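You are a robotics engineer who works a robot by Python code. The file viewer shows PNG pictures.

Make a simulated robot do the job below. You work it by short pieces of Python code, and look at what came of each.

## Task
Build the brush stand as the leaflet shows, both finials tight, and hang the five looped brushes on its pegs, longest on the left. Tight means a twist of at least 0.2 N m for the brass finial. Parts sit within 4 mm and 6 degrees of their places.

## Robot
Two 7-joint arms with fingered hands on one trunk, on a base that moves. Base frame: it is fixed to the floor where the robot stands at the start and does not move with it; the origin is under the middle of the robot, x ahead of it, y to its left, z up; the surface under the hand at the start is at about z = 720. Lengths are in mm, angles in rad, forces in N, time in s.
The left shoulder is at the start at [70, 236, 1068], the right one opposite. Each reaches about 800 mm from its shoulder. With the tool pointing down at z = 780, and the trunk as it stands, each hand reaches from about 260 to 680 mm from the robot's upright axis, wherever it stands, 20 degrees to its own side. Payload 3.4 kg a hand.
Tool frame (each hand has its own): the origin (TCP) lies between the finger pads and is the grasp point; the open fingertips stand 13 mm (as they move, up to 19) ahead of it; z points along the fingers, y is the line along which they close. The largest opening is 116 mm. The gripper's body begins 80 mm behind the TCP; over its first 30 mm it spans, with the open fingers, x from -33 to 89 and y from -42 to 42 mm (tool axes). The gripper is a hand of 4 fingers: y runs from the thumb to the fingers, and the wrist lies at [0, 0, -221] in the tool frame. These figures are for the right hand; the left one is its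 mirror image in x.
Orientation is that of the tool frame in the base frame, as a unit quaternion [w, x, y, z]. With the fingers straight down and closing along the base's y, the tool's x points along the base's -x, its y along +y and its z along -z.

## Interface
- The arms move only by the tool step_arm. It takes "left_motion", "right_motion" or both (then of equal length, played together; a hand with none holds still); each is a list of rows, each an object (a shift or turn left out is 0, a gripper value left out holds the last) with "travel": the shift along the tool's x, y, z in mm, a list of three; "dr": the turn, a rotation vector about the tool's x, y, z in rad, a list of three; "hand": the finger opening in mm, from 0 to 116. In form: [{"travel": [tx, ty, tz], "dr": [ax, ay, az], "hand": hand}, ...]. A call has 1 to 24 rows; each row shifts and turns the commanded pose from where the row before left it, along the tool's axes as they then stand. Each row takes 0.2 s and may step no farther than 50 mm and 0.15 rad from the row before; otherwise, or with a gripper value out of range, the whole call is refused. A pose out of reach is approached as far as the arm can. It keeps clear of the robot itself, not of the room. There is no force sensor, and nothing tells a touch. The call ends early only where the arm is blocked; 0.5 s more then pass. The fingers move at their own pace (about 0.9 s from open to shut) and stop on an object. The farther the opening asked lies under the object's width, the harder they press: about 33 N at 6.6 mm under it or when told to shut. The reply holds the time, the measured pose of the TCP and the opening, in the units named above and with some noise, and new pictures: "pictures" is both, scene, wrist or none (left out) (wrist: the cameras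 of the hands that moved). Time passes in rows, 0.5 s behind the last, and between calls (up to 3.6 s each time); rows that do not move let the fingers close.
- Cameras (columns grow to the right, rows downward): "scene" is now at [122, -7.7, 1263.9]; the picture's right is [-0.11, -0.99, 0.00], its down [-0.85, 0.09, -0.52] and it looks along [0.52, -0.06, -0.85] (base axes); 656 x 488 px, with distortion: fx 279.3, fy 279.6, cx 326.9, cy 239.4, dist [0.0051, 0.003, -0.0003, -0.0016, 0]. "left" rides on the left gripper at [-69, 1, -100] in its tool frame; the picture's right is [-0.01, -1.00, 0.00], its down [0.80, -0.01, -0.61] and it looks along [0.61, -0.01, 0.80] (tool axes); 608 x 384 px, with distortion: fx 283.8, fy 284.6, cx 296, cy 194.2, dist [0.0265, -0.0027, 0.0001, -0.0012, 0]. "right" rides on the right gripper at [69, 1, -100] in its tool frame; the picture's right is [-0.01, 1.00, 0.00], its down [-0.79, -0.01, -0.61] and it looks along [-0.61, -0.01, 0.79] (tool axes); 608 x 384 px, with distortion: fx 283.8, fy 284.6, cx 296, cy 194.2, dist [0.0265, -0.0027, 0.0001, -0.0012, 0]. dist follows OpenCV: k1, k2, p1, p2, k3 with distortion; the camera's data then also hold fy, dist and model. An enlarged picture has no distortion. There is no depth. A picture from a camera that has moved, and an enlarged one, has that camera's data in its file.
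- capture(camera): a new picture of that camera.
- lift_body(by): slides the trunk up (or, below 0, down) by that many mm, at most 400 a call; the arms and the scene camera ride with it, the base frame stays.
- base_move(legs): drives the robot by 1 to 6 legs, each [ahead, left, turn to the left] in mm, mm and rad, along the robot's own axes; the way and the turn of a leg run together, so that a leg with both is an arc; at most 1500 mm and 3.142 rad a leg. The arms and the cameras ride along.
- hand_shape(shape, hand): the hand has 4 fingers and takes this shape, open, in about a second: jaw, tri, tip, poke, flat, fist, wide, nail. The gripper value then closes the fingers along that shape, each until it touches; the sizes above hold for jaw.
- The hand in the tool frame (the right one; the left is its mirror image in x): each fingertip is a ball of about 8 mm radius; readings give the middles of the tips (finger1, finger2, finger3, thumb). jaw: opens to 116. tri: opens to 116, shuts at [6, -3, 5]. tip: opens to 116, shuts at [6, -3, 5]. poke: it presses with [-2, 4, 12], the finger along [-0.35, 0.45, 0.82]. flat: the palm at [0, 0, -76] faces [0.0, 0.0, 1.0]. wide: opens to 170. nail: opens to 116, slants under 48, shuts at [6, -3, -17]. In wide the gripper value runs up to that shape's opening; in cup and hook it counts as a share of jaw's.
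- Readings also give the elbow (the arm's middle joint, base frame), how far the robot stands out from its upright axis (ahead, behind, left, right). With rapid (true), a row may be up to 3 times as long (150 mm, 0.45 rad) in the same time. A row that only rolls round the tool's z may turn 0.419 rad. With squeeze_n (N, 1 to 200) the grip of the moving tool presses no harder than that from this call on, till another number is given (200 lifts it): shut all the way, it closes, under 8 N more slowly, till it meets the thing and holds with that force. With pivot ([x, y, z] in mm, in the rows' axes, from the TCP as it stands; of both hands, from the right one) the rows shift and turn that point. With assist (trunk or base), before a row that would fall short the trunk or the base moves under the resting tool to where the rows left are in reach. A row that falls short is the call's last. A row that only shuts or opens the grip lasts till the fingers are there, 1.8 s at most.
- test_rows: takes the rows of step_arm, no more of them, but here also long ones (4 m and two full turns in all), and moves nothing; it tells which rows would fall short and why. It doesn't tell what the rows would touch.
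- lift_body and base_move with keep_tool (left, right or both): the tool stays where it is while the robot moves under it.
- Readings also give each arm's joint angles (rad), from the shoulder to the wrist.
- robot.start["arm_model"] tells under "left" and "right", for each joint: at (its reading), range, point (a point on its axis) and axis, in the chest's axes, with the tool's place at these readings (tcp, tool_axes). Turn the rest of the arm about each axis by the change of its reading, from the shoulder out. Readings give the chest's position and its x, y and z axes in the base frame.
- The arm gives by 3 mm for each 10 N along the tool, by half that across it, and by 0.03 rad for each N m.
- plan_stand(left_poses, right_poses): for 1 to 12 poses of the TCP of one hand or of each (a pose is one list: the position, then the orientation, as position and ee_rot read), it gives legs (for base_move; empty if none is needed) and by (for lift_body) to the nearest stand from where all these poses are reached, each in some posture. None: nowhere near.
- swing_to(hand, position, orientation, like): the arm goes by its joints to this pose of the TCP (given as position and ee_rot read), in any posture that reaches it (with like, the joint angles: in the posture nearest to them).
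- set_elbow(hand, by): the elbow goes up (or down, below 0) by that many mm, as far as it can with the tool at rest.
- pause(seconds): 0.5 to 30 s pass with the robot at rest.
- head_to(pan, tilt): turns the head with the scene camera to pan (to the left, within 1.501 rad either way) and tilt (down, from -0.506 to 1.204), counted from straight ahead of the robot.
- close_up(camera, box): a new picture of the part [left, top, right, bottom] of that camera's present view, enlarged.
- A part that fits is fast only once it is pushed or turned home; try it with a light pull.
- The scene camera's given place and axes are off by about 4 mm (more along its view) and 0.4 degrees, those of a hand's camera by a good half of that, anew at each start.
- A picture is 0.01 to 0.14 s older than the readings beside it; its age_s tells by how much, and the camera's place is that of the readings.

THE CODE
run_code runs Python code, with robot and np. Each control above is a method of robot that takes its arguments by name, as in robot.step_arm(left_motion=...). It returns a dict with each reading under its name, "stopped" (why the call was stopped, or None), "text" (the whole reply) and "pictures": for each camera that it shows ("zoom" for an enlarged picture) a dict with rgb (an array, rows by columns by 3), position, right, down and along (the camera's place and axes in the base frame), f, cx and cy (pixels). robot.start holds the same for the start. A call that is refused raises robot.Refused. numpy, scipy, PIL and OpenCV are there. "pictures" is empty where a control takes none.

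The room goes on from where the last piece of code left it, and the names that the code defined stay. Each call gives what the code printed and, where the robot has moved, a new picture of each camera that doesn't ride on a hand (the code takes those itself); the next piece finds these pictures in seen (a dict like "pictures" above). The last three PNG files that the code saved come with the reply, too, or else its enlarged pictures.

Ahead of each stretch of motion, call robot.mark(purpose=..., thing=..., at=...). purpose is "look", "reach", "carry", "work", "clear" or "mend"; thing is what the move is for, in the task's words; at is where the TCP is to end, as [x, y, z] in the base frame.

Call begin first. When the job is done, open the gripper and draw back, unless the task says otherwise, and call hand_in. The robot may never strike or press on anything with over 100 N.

Request:
begin()

```text
The code runs in /workdir/runs/start0.
time: 0.0
left_position: [449.4, 189.3, 1044.6]
left_ee_rot: [-0.001, 0.0, 1.0, 0.0]
left_finger_gap: 115.9
left_shape: jaw
left_fingertips: [[-19.0, 66.7, 5.3], [19.2, 65.5, 5.7], [17.7, -65.1, 4.8], [-18.6, -66.2, 4.9]]
left_joint angles: [1.822, 0.757, -1.271, 1.681, -1.316, 2.011, -0.562]
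left_elbow: [277.5, 405.9, 1131.6]
right_position: [364.3, -187.9, 996.6]
right_ee_rot: [-0.001, 0.0, 1.0, 0.0]
right_finger_gap: 115.9
right_shape: jaw
right_fingertips: [[19.7, 66.3, 4.9], [-18.8, 65.7, 5.1], [-19.3, -66.0, 4.7], [18.8, -65.9, 4.8]]
right_joint angles: [1.571, 0.922, -1.047, 2.122, -1.279, 2.011, 2.836]
right_elbow: [254.1, -436.7, 1084.9]
trunk travel left (down, up): [-575.0, 365.0]
robot x, y, heading: [1.1, 2.1, 0.006]
stands out: [545.0, 263.0, 476.0, 510.0]
chest position: [2.5, -1.3, 1067.4]
chest axes: [[1.0, 0.0, -0.0027], [0.0, 1.0, 0.0001], [0.0027, -0.0001, 1.0]]
head pan, tilt: [-0.11, 1.019]
at 0 s; pictures: scene
```

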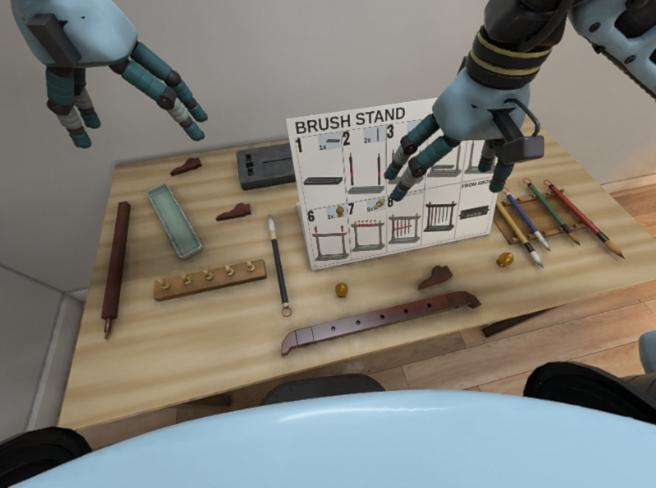

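```python
from PIL import Image
import cv2, json
def save(p,name,scale=1):
    im=Image.fromarray(np.asarray(p['rgb']).astype(np.uint8))
    if scale!=1: im=im.resize((int(im.width*scale),int(im.height*scale)),Image.LANCZOS)
    im.save(name)
print(robot.start.keys())
print(robot.start['arm_model'])
p=robot.start['pictures']['scene']; print({k:v for k,v in p.items() if k!='rgb'})
r=robot.close_up(camera='scene',box=[280,90,520,275]); z=r['pictures']['zoom']; save(z,'leaf.png'); print({k:v for k,v in z.items() if k!='rgb'}, z['rgb'].shape)
r=robot.capture(camera='left'); save(r['pictures']['left'],'l.png',2); L0=r['pictures']['left']
r=robot.capture(camera='right'); save(r['pictures']['right'],'r.png',2); R0=r['pictures']['right']
print(r['text'])
```

```text
dict_keys(['stopped', 'text', 'time', 'left_position', 'left_ee_rot', 'left_finger_gap', 'left_shape', 'left_fingertips', 'left_joint angles', 'left_elbow', 'right_position', 'right_ee_rot', 'right_finger_gap', 'right_shape', 'right_fingertips', 'right_joint angles', 'right_elbow', 'trunk travel left (down, up)', 'robot x, y, heading', 'stands out', 'chest position', 'chest axes', 'head pan, tilt', 'pictures', 'arm_model'])
{'left': {'at': [1.82177, 0.75695, -1.27077, 1.6811, -1.3165, 2.01062, -0.56165], 'range': [[-1.15192, 2.96706], [-0.40143, 2.56563], [-2.56563, 2.56563], [0.03491, 2.51327], [-2.86234, 2.86234], [-2.00713, 2.00713], [-3.00197, 3.00197]], 'point': [[67.2, 169.3, 0.3], [67.2, 236.2, 0.2], [124.9, 292.5, 15.2], [275.7, 404.1, 63.1], [344.1, 347.1, 111.2], [443.2, 189.1, 199.6], [443.4, 189.1, 144.6]], 'axis': [[0.0, -1.0, 0.0001], [-0.251, 0.0001, 0.968], [-0.7037, -0.6867, -0.1824], [0.4362, -0.2149, -0.8738], [-0.48, 0.7658, -0.428], [0.8464, 0.5326, 0.0037], [-0.0044, 0.0, 1.0]], 'slides': [False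, False, False, False, False, False, False], 'tcp': [444.2, 189.1, -21.8], 'tool_axes': [[-1.0, -0.0001, -0.0044], [-0.0001, 1.0, 0.0], [0.0044, 0.0, -1.0]]}, 'right': {'at': [1.56992, 0.92153, -1.04685, 2.12232, -1.27915, 2.0101, 2.83686], 'range': [[-1.15192, 2.96706], [-0.40143, 2.56563], [-2.56563, 2.56563], [0.03491, 2.51327], [-2.86234, 2.86234], [-2.00713, 2.00713], [-3.00197, 3.00197]], 'point': [[67.2, -169.1, 0.3], [67.2, -236.0, 0.3], [116.8, -301.3, 0.4], [252.3, -438.8, 15.0], [303.6, -366.6, 64.0], [359.3, -188.4, 152.0], [359.5, -188.4, 97.0]], 'axis': [[0.0, -1.0, 0.0001], [0.0018, -0.0001, -1.0], [0.6046, -0.7965, 0.0012], [-0.4001, -0.3024, 0.8652], [0.2698, 0.8633, 0.4265], [-0.9539, 0.3001, -0.0039], [0.0042, 0.0002, -1.0]], 'slides': [False, False, False, False, False, False, False], 'tcp': [360.2, -188.4, -69.4], 'tool_axes': [[-1.0, 0.0001, -0.0042], [0.0001, 1.0, 0.0002], [0.0042, 0.0002, -1.0]]}}
{'position': array([ 122. ,   -7.7, 1263.9]), 'right': array([-1.089e-01, -9.941e-01,  2.000e-04]), 'down': array([-0.8479,  0.0928, -0.522 ]), 'along': array([ 0.5189, -0.057 , -0.8529]), 'f': 279.3, 'cx': 326.9, 'cy': 239.4, 'fy': 279.6, 'dist': array([ 0.0051,  0.003 , -0.0003, -0.0016,  0.    ]), 'model': 'radial', 'age_s': 0.03}
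{'position': array([ 122. ,   -7.7, 1263.9]), 'right': array([-1.089e-01, -9.941e-01,  2.000e-04]), 'down': array([-0.8479,  0.0928, -0.522 ]), 'along': array([ 0.5189, -0.057 , -0.8529]), 'f': 739.8, 'cx': 134.1, 'cy': 394.5, 'age_s': 0.03} (489, 656, 3)
taken
at 0 s; pictures: leaf.png, l.png, r.png
```

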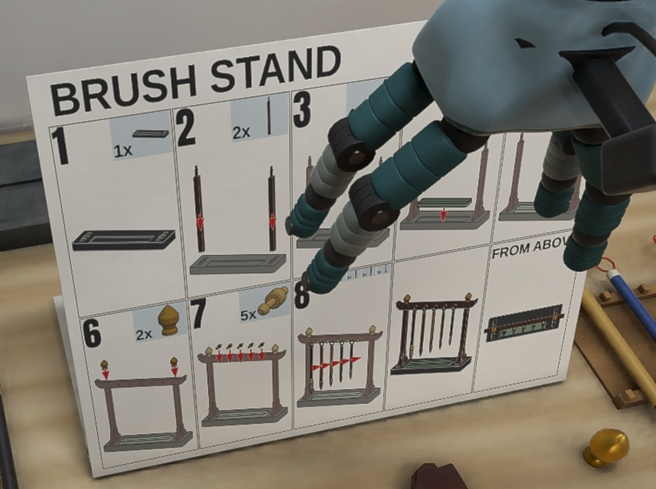

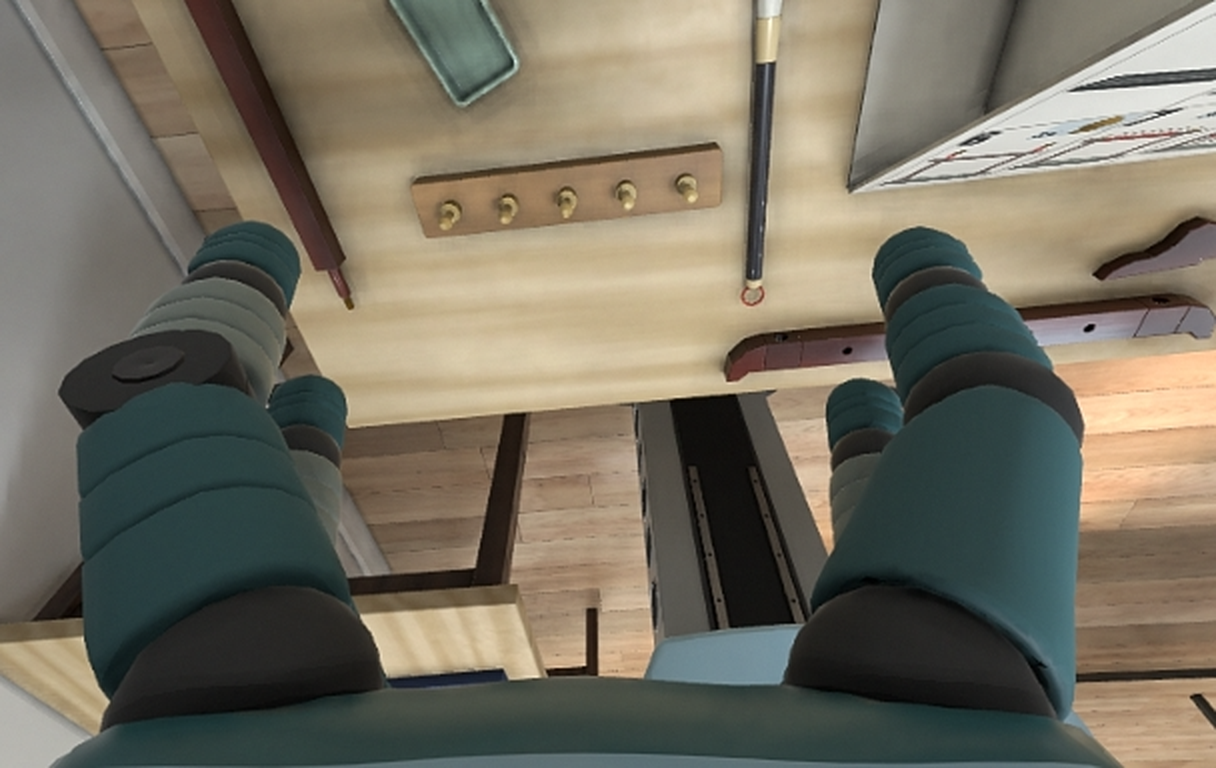

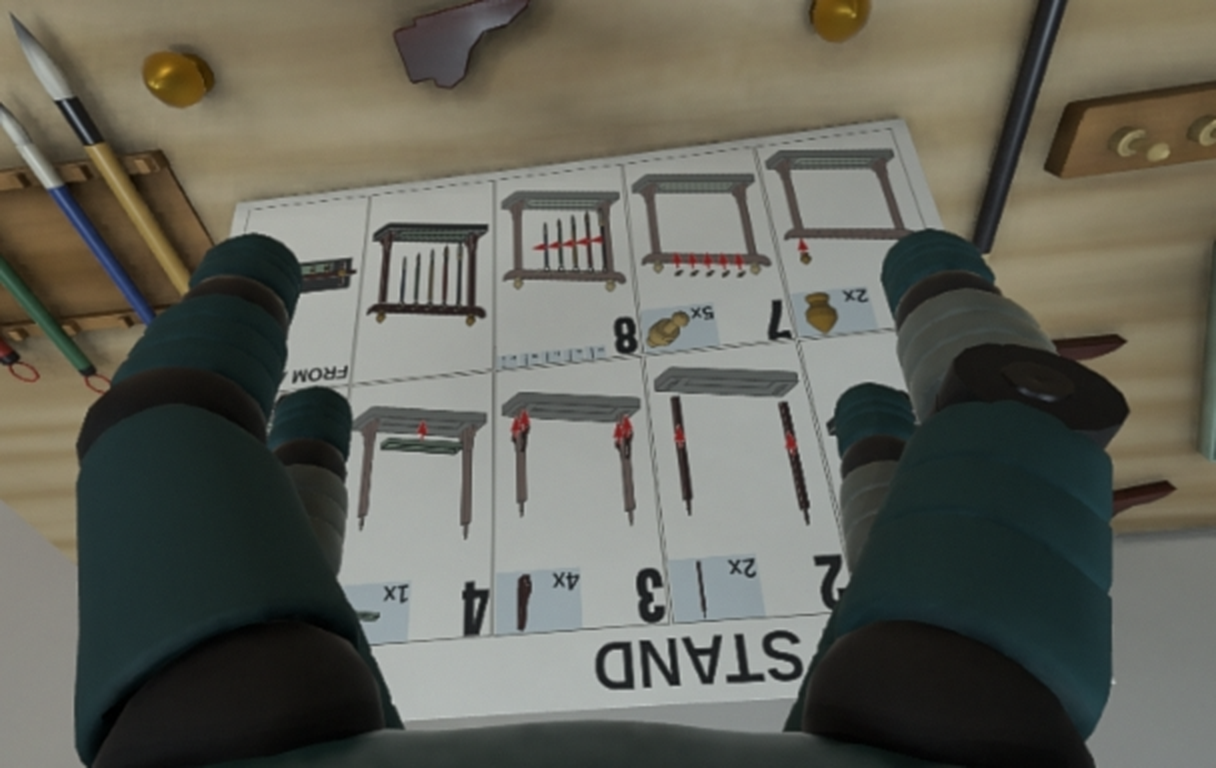

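```python
def zoom(cam,box,name,rot=False,scale=1.5):
    r=robot.close_up(camera=cam,box=[int(b) for b in box]); z=r['pictures']['zoom']
    im=Image.fromarray(z['rgb'].astype(np.uint8))
    if rot: im=im.rotate(180)
    if scale!=1: im=im.resize((int(im.width*scale),int(im.height*scale)),Image.LANCZOS)
    im.save(name); return z
zoom('right',[310,165,430,325],'a.png',True,2)
zoom('right',[230,175,350,325],'b.png',True,2)
zoom('right',[160,185,260,325],'c.png',True,2)
```

```text
at 0 s; pictures: a.png, b.png, c.png
```

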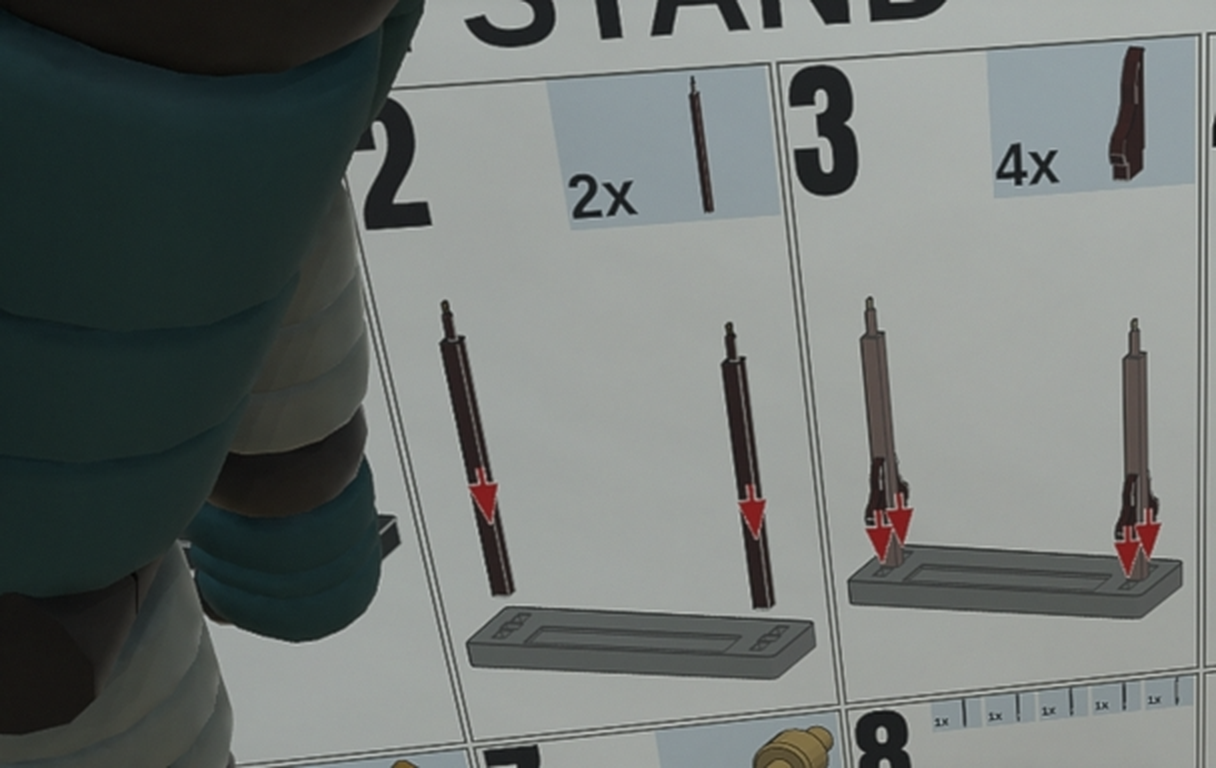

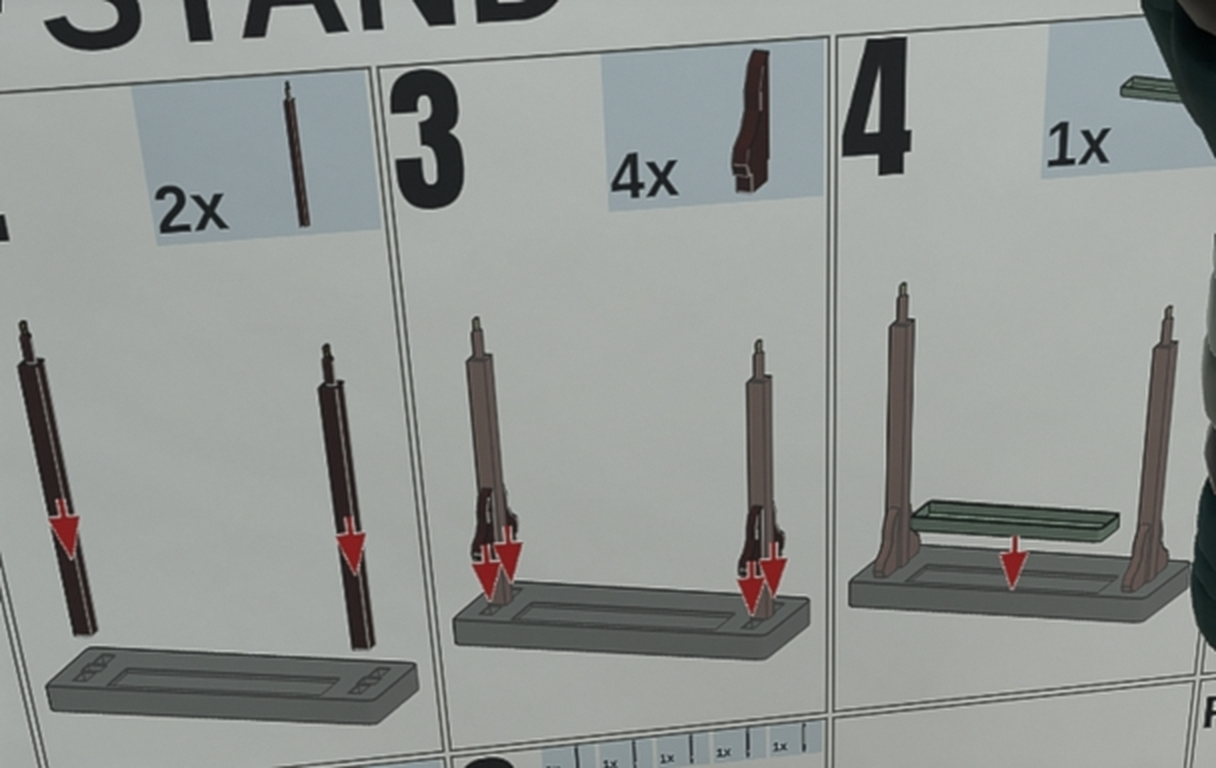

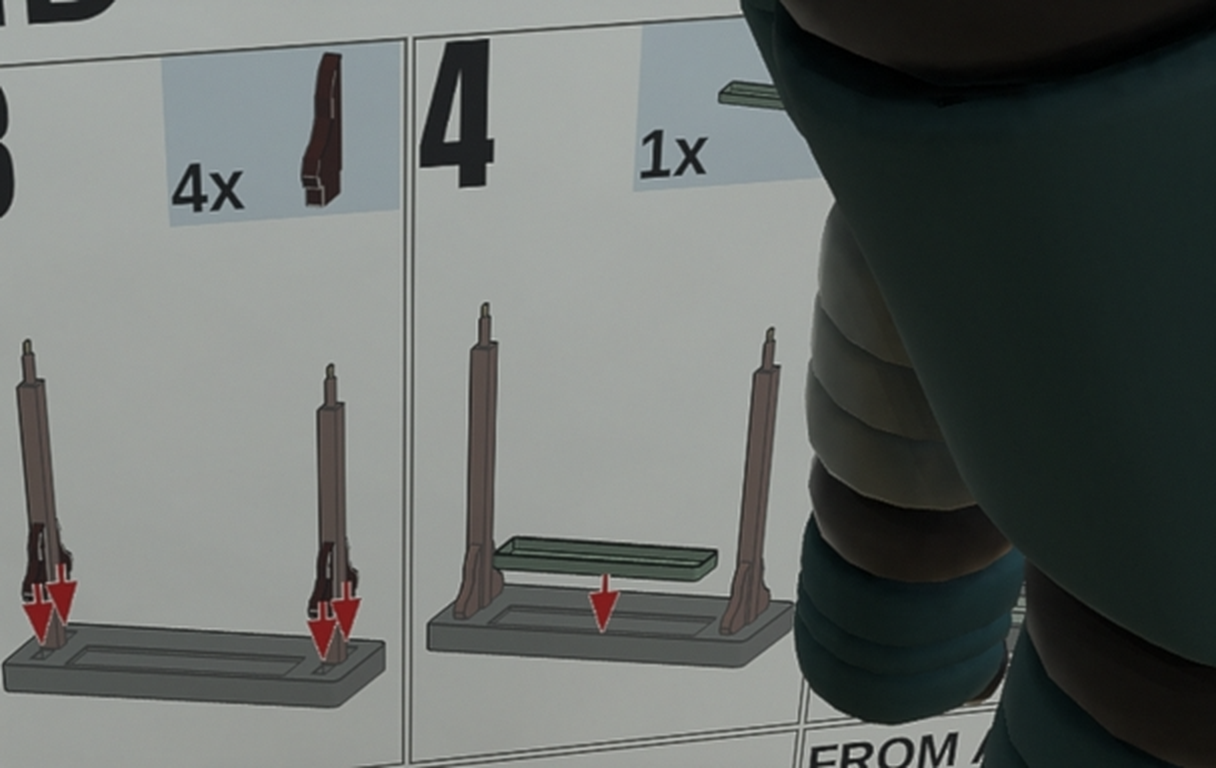

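```python
zoom('right',[310,60,460,180],'a.png',True,2)
zoom('right',[230,75,340,190],'b.png',True,2)
zoom('right',[130,90,260,195],'c.png',True,2)
```

```text
at 0 s; pictures: a.png, b.png, c.png
```

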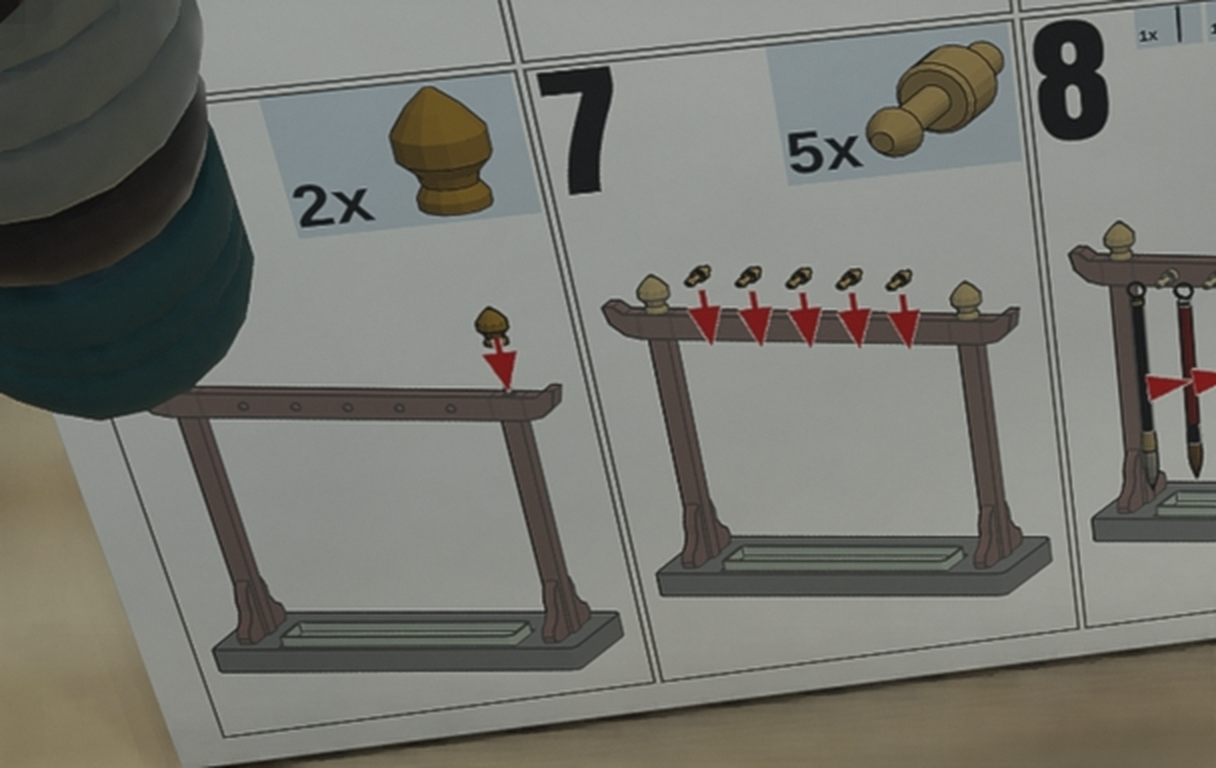

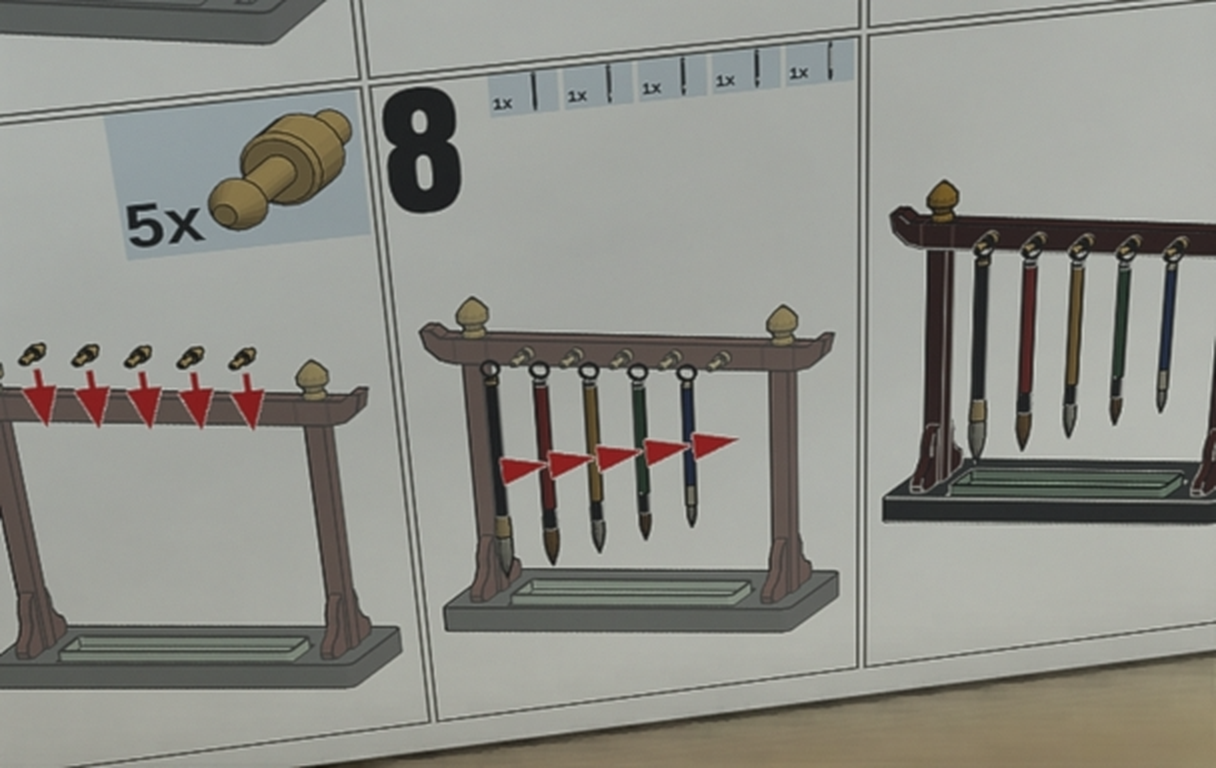

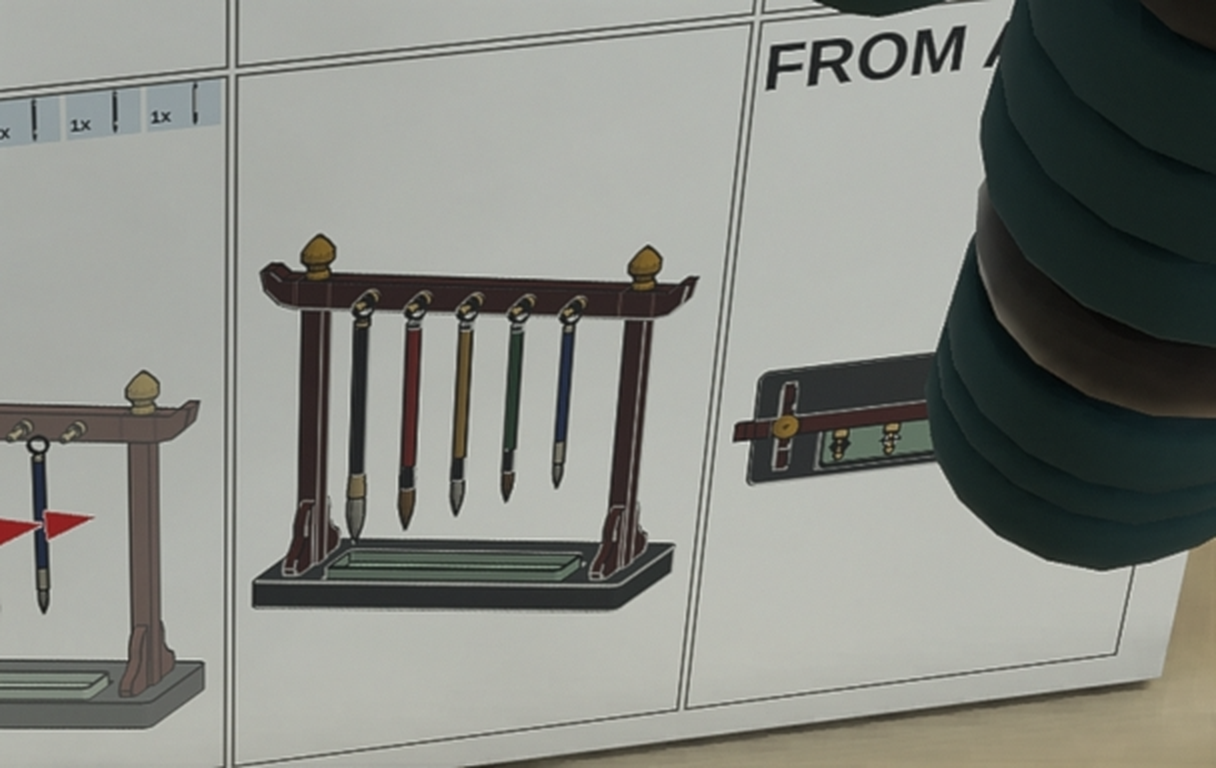

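```python
S={}
S['a']=zoom('scene',[90,135,310,300],'a.png',False,2)
S['b']=zoom('scene',[260,240,530,370],'b.png',False,2)
S['c']=zoom('scene',[470,150,650,290],'c.png',False,2)
```

```text
at 0 s; pictures: a.png, b.png, c.png
```

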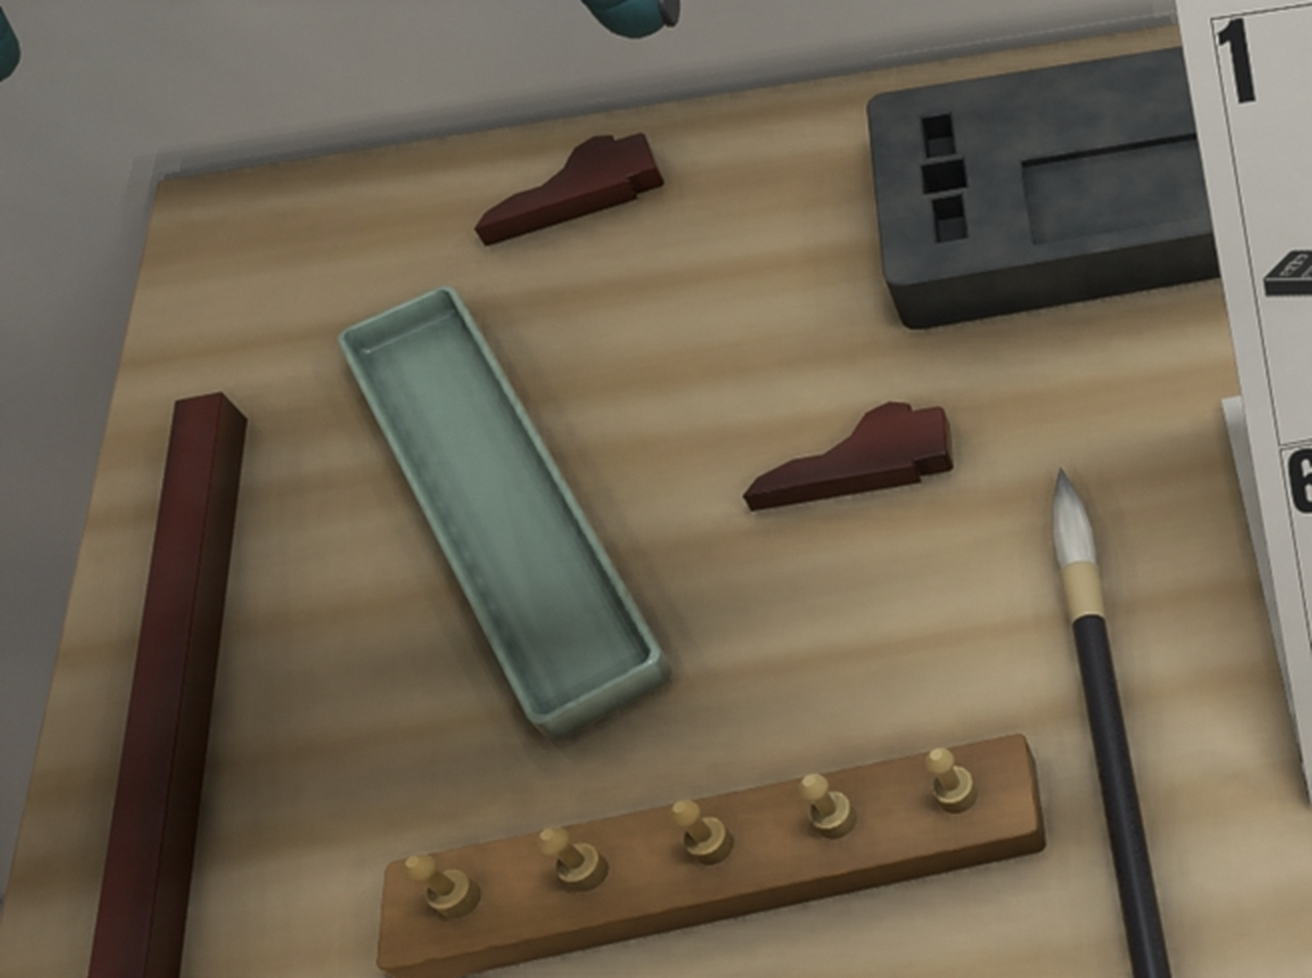

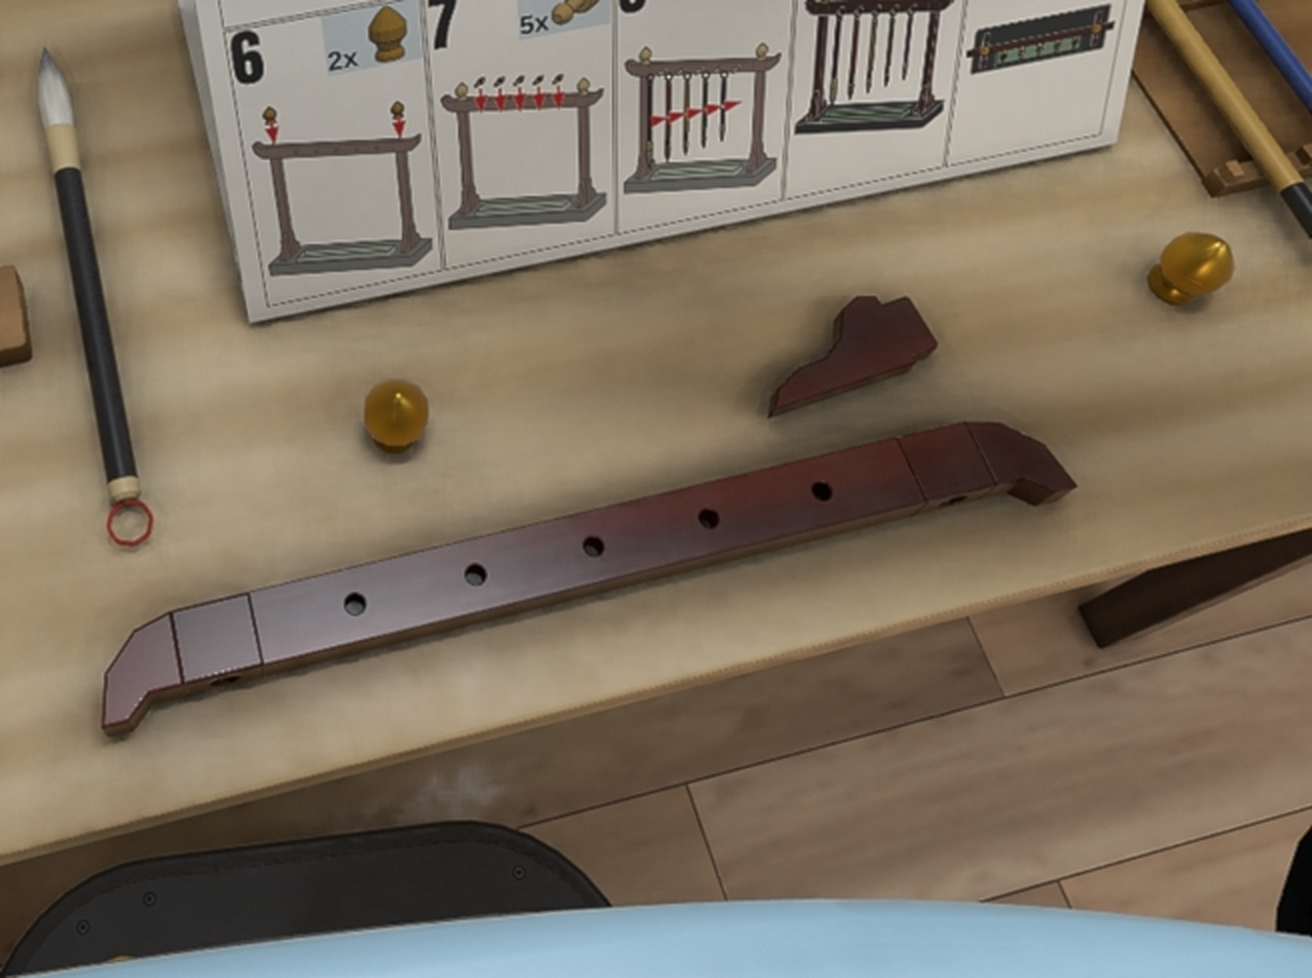

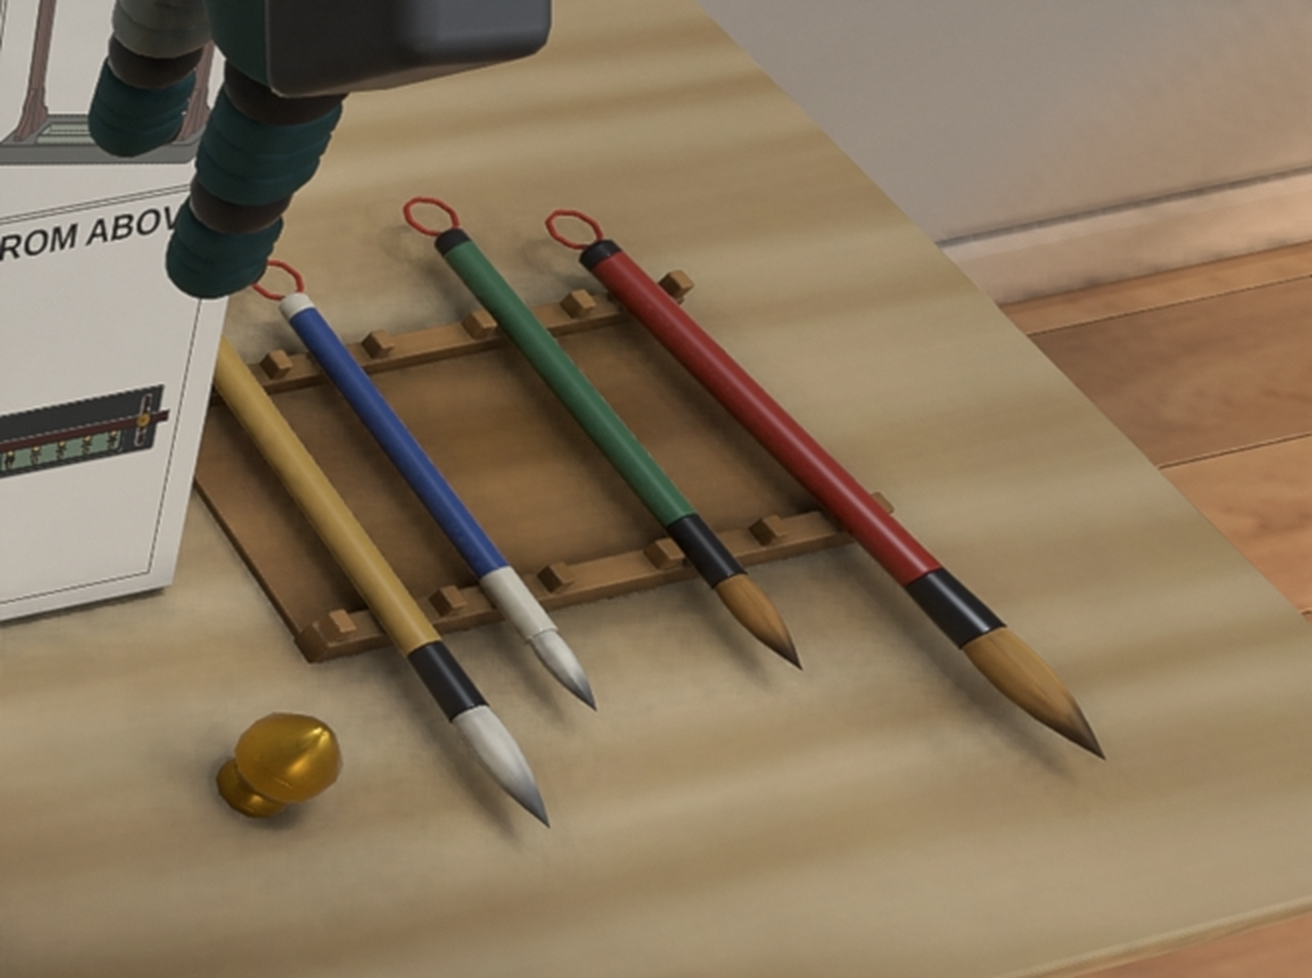

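```python
from scipy.spatial.transform import Rotation as Rot
np.set_printoptions(precision=1,suppress=True,linewidth=150)
def ray(p,u,v):
    fy=p.get('fy',p['f'])
    if 'dist' in p and p['dist'] is not None:
        K=np.array([[p['f'],0,p['cx']],[0,fy,p['cy']],[0,0,1]])
        x,y=cv2.undistortPoints(np.array([[[u,v]]],float),K,np.array(p['dist'],float))[0,0]
    else: x,y=(u-p['cx'])/p['f'],(v-p['cy'])/fy
    d=np.array(p['right'])*x+np.array(p['down'])*y+np.array(p['along'])
    return np.array(p['position'],float),d/np.linalg.norm(d)
def onz(p,u,v,z,s=1):
    if s!=1: u=(u+.5)/s-.5; v=(v+.5)/s-.5
    o,d=ray(p,u,v); return o+d*(z-o[2])/d[2]
def proj(p,X):
    X=np.atleast_2d(X)-p['position']; x=X@p['right']/(X@p['along']); y=X@p['down']/(X@p['along'])
    if 'dist' in p:
        k1,k2,p1,p2,k3=p['dist']; r2=x*x+y*y; a=1+k1*r2+k2*r2*r2
        x,y=x*a+2*p1*x*y+p2*(r2+2*x*x), y*a+p1*(r2+2*y*y)+2*p2*x*y
    return np.stack([x*p['f']+p['cx'],y*p.get('fy',p['f'])+p['cy']],1)
def tri(obs):
    A=np.zeros((3,3));b=np.zeros(3);R=[]
    for p,u,v,s in obs:
        o,d=ray(p,(u+.5)/s-.5,(v+.5)/s-.5); M=np.eye(3)-np.outer(d,d); A+=M;b+=M@o;R.append((o,M))
    X=np.linalg.solve(A,b); return X,[round(float(np.linalg.norm(M@(X-o))),2) for o,M in R]
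P0=robot.start['pictures']['scene']
for n,u,v in [('table BL',117,163),('table FL',60,425),('table BR?',560,145),('table R',656,238),('table F',656,285),('leaf FL',312,271),('leaf FR',491,236),('leaf BL',296,204),('post top',107,337),('post bot',124,208),('fin1',341,296),('fin2',503,265),('base FL',243,190),('railL',283,354),('railR',480,306),('black tip',270,214),('loop',287,312)]:
    print(n,onz(P0,u,v,720))
print(tri([(P0,287,312,1),(L0,752,295,2)]), tri([(P0,312,271,1),(L0,850,191,2),(R0,904,119,2)]), tri([(P0,491,236,1),(R0,238,203,2)]))
print(tri([(P0,287,119,1),(S['a'],1176,0,2)]) if 0 else '')
def ortho(p,x0,x1,y0,y1,z,res=1.0):
    xs=np.arange(x1,x0,-res); ys=np.arange(y1,y0,-res)
    Y,X=np.meshgrid(ys,xs); P=np.stack([X.ravel(),Y.ravel(),np.full(X.size,z)],1)
    uv=proj(p,P).astype(np.float32)
    return cv2.remap(p['rgb'].astype(np.uint8),uv[:,0].reshape(X.shape),uv[:,1].reshape(X.shape),cv2.INTER_CUBIC)
def grid(im,x0,x1,y0,y1,res,step=100):
    im=im.copy()
    for x in np.arange(np.ceil(x0/step)*step,x1,step):
        r=int(round((x1-x)/res)); cv2.line(im,(0,r),(im.shape[1],r),(0,255,255),1); cv2.putText(im,str(int(x)),(2,r-2),0,.45,(255,255,0),1)
    for y in np.arange(np.ceil(y0/step)*step,y1,step):
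        c=int(round((y1-y)/res)); cv2.line(im,(c,0),(c,im.shape[0]),(0,255,255),1); cv2.putText(im,str(int(y)),(c+2,12),0,.45,(255,255,0),1)
    return im
Image.fromarray(grid(ortho(P0,100,800,-800,550,720),100,800,-800,550,1)).save('a.png')
```

```text
table BL [756.5 495.9 720. ]
table FL [152.1 419.3 720. ]
table BR? [ 694.8 -743.5  720. ]
table R [ 374.9 -788.5  720. ]
table F [ 269.5 -706.9  720. ]
leaf FL [377.8  -3.8 720. ]
leaf FR [ 420.8 -420.6  720. ]
leaf BL [563.1  20.7 720. ]
post top [285.  387.2 720. ]
post bot [595.5 436.9 720. ]
fin1 [315.9 -57.9 720. ]
fin2 [ 347.  -415.7  720. ]
base FL [623.1 152.8 720. ]
railL [218.3  62.  720. ]
railR [ 265.1 -330.7  720. ]
black tip [539.3  84.7 720. ]
loop [295.   52.2 720. ]
(array([294.6,  53.7, 718.9]), [1.56, 1.56]) (array([379.2,  -1.8, 719.2]), [2.19, 0.95, 1.81]) (array([ 439. , -445.6,  687. ]), [0.08, 0.08])
at 0 s; pictures: a.png
```

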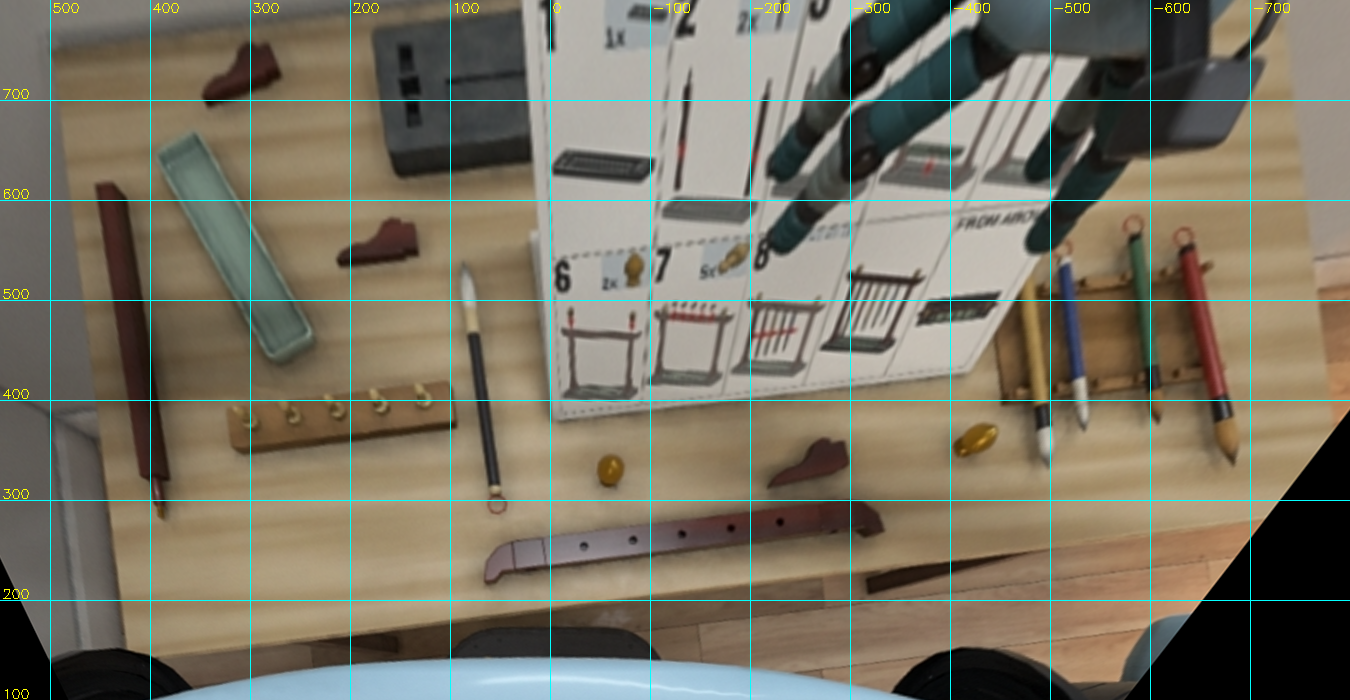

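```python
import time
print('leaf top L',tri([(P0,287,119,1),(R0,1114,682,2)]))
print(R0['position'],L0['position'])
for u,v in [(640,405),(770,392),(655,640),(830,600),(690,467),(755,467),(720,627),(800,622)]:
    o,d=ray(L0,u/2,v/2); print(u,v,[ (o+d*(x-o[0])/d[0]).round() for x in (0,-50,-100,50)])
zoom('left',[280,150,480,340],'a.png',False,2)
zoom('left',[380,0,608,150],'b.png',False,2)
zoom('scene',[225,130,315,200],'c.png',False,2)
```

```text
leaf top L (array([523.2,  11.8, 985.5]), [1.79, 1.79])
[ 295.8 -189.2 1097.1] [ 518.4  189.8 1144.1]
640 405 [array([  0., 116., 503.]), array([-50., 109., 441.]), array([-100.,  102.,  380.]), array([ 50., 123., 565.])]
770 392 [array([  0., -81., 469.]), array([ -50., -107.,  404.]), array([-100., -134.,  339.]), array([ 50., -55., 534.])]
655 640 [array([  0., 125., 857.]), array([-50., 118., 830.]), array([-100.,  112.,  802.]), array([ 50., 131., 885.])]
830 600 [array([  0., -56., 813.]), array([-50., -80., 781.]), array([-100., -104.,  749.]), array([ 50., -33., 845.])]
690 467 [array([  0.,  60., 628.]), array([-50.,  48., 578.]), array([-100.,   35.,  528.]), array([ 50.,  73., 677.])]
755 467 [array([  0., -23., 626.]), array([-50., -44., 576.]), array([-100.,  -64.,  527.]), array([ 50.,  -3., 676.])]
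720 627 [array([  0.,  60., 843.]), array([-50.,  48., 814.]), array([-100.,   35.,  785.]), array([ 50.,  73., 872.])]
800 622 [array([  0., -19., 837.]), array([-50., -39., 808.]), array([-100.,  -59.,  778.]), array([ 50.,   1., 867.])]
at 0 s; pictures: a.png, b.png, c.png
```

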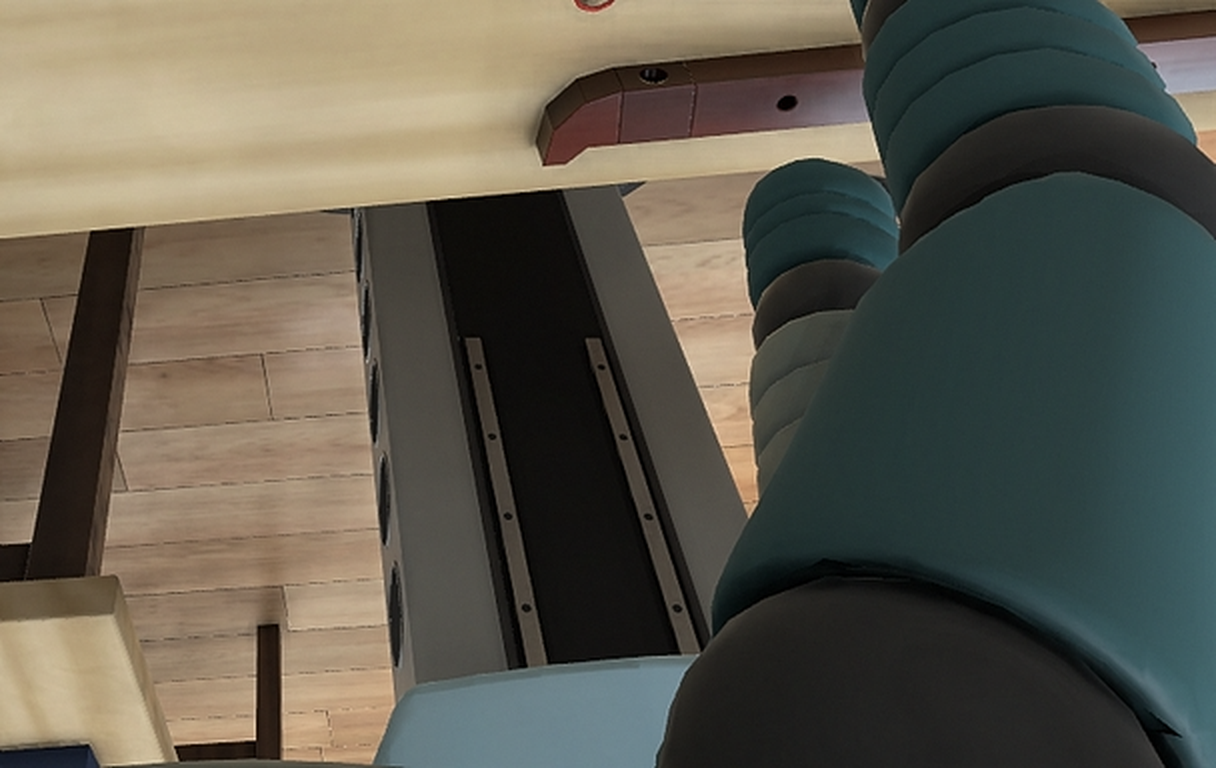

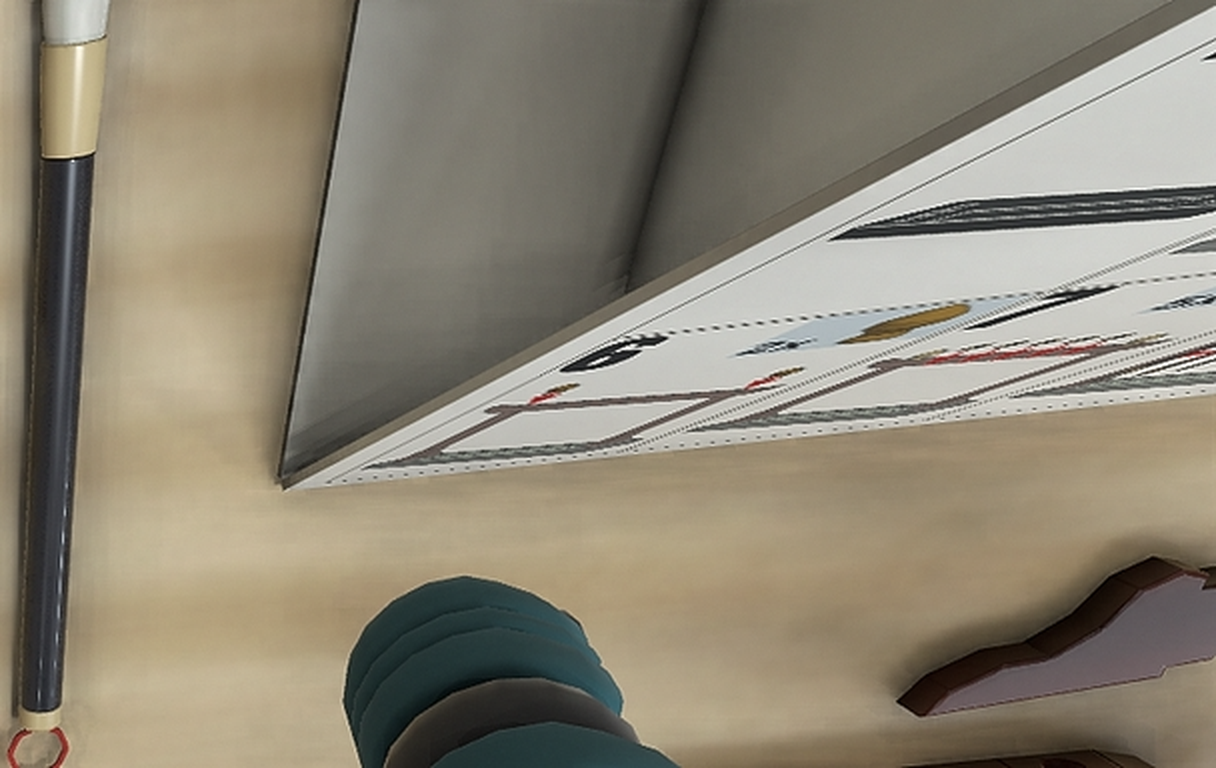

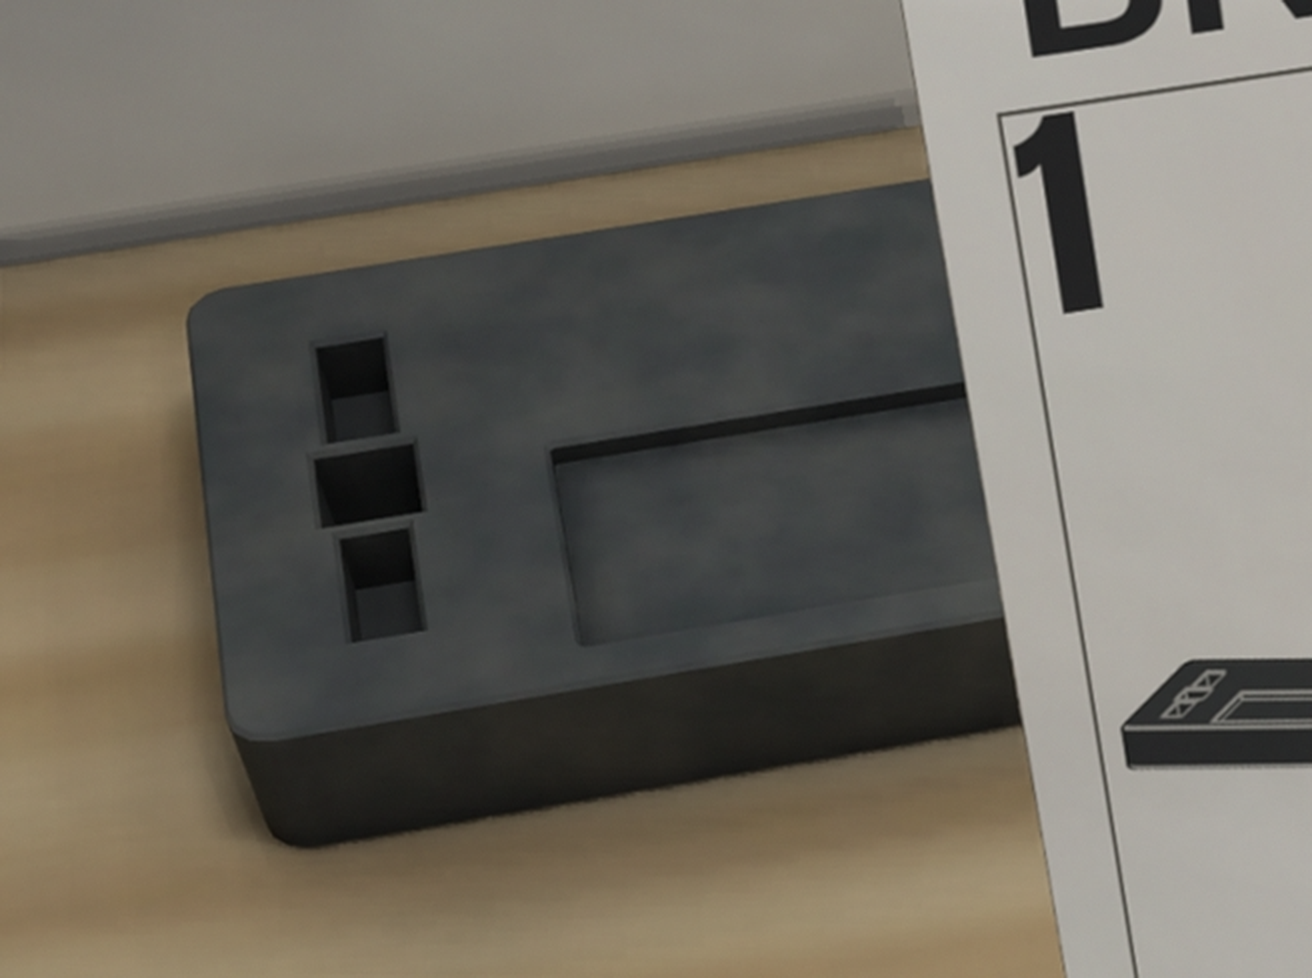

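```python
TH=0.104
RT=Rot.from_euler('z',TH).as_matrix()
def toT(X): return np.asarray(X)@RT
def frT(X): return np.asarray(X)@RT.T
for n,p,u,v,z,s in [('leftwall floor',P0,52,420,0,1),('leftwall floor2',P0,70,335,0,1),('leftwall L',L0,95,35,0,2),('leftwall L2',L0,385,570,0,2),('back wall floor',S['c'],1010,305,0,2),('back wall floor',S['c'],1310,255,0,2),('leg R',S['b'],1090,625,0,2),('other table',L0,517,588,720,2),('other table leg',L0,515,415,0,2),('robot base front',P0,320,375,250,1),('robot base front',P0,320,375,300,1),('chest',P0,328,390,1100,1)]:
    print(n,toT(onz(p,u,v,z,s)))
zoom('scene',[0,280,260,470],'a.png',False,1.5)
zoom('scene',[380,260,656,440],'b.png',False,1.5)
```

```text
leftwall floor [316.7 992.6   0. ]
leftwall floor2 [ 636.  1009.4    0. ]
leftwall L [490.2 985.5   0. ]
leftwall L2 [-1022.6   975.      0. ]
back wall floor [  832.3 -1879.7     0. ]
back wall floor [  826.3 -2172.      0. ]
leg R [ 258.5 -759.6    0. ]
other table [-95.3 291.4 720. ]
other table leg [-400.9  429.4    0. ]
robot base front [222.7 -19.8 250. ]
robot base front [217.7 -19.8 300. ]
chest [ 129.3  -22.9 1100. ]
at 0 s; pictures: a.png, b.png
```

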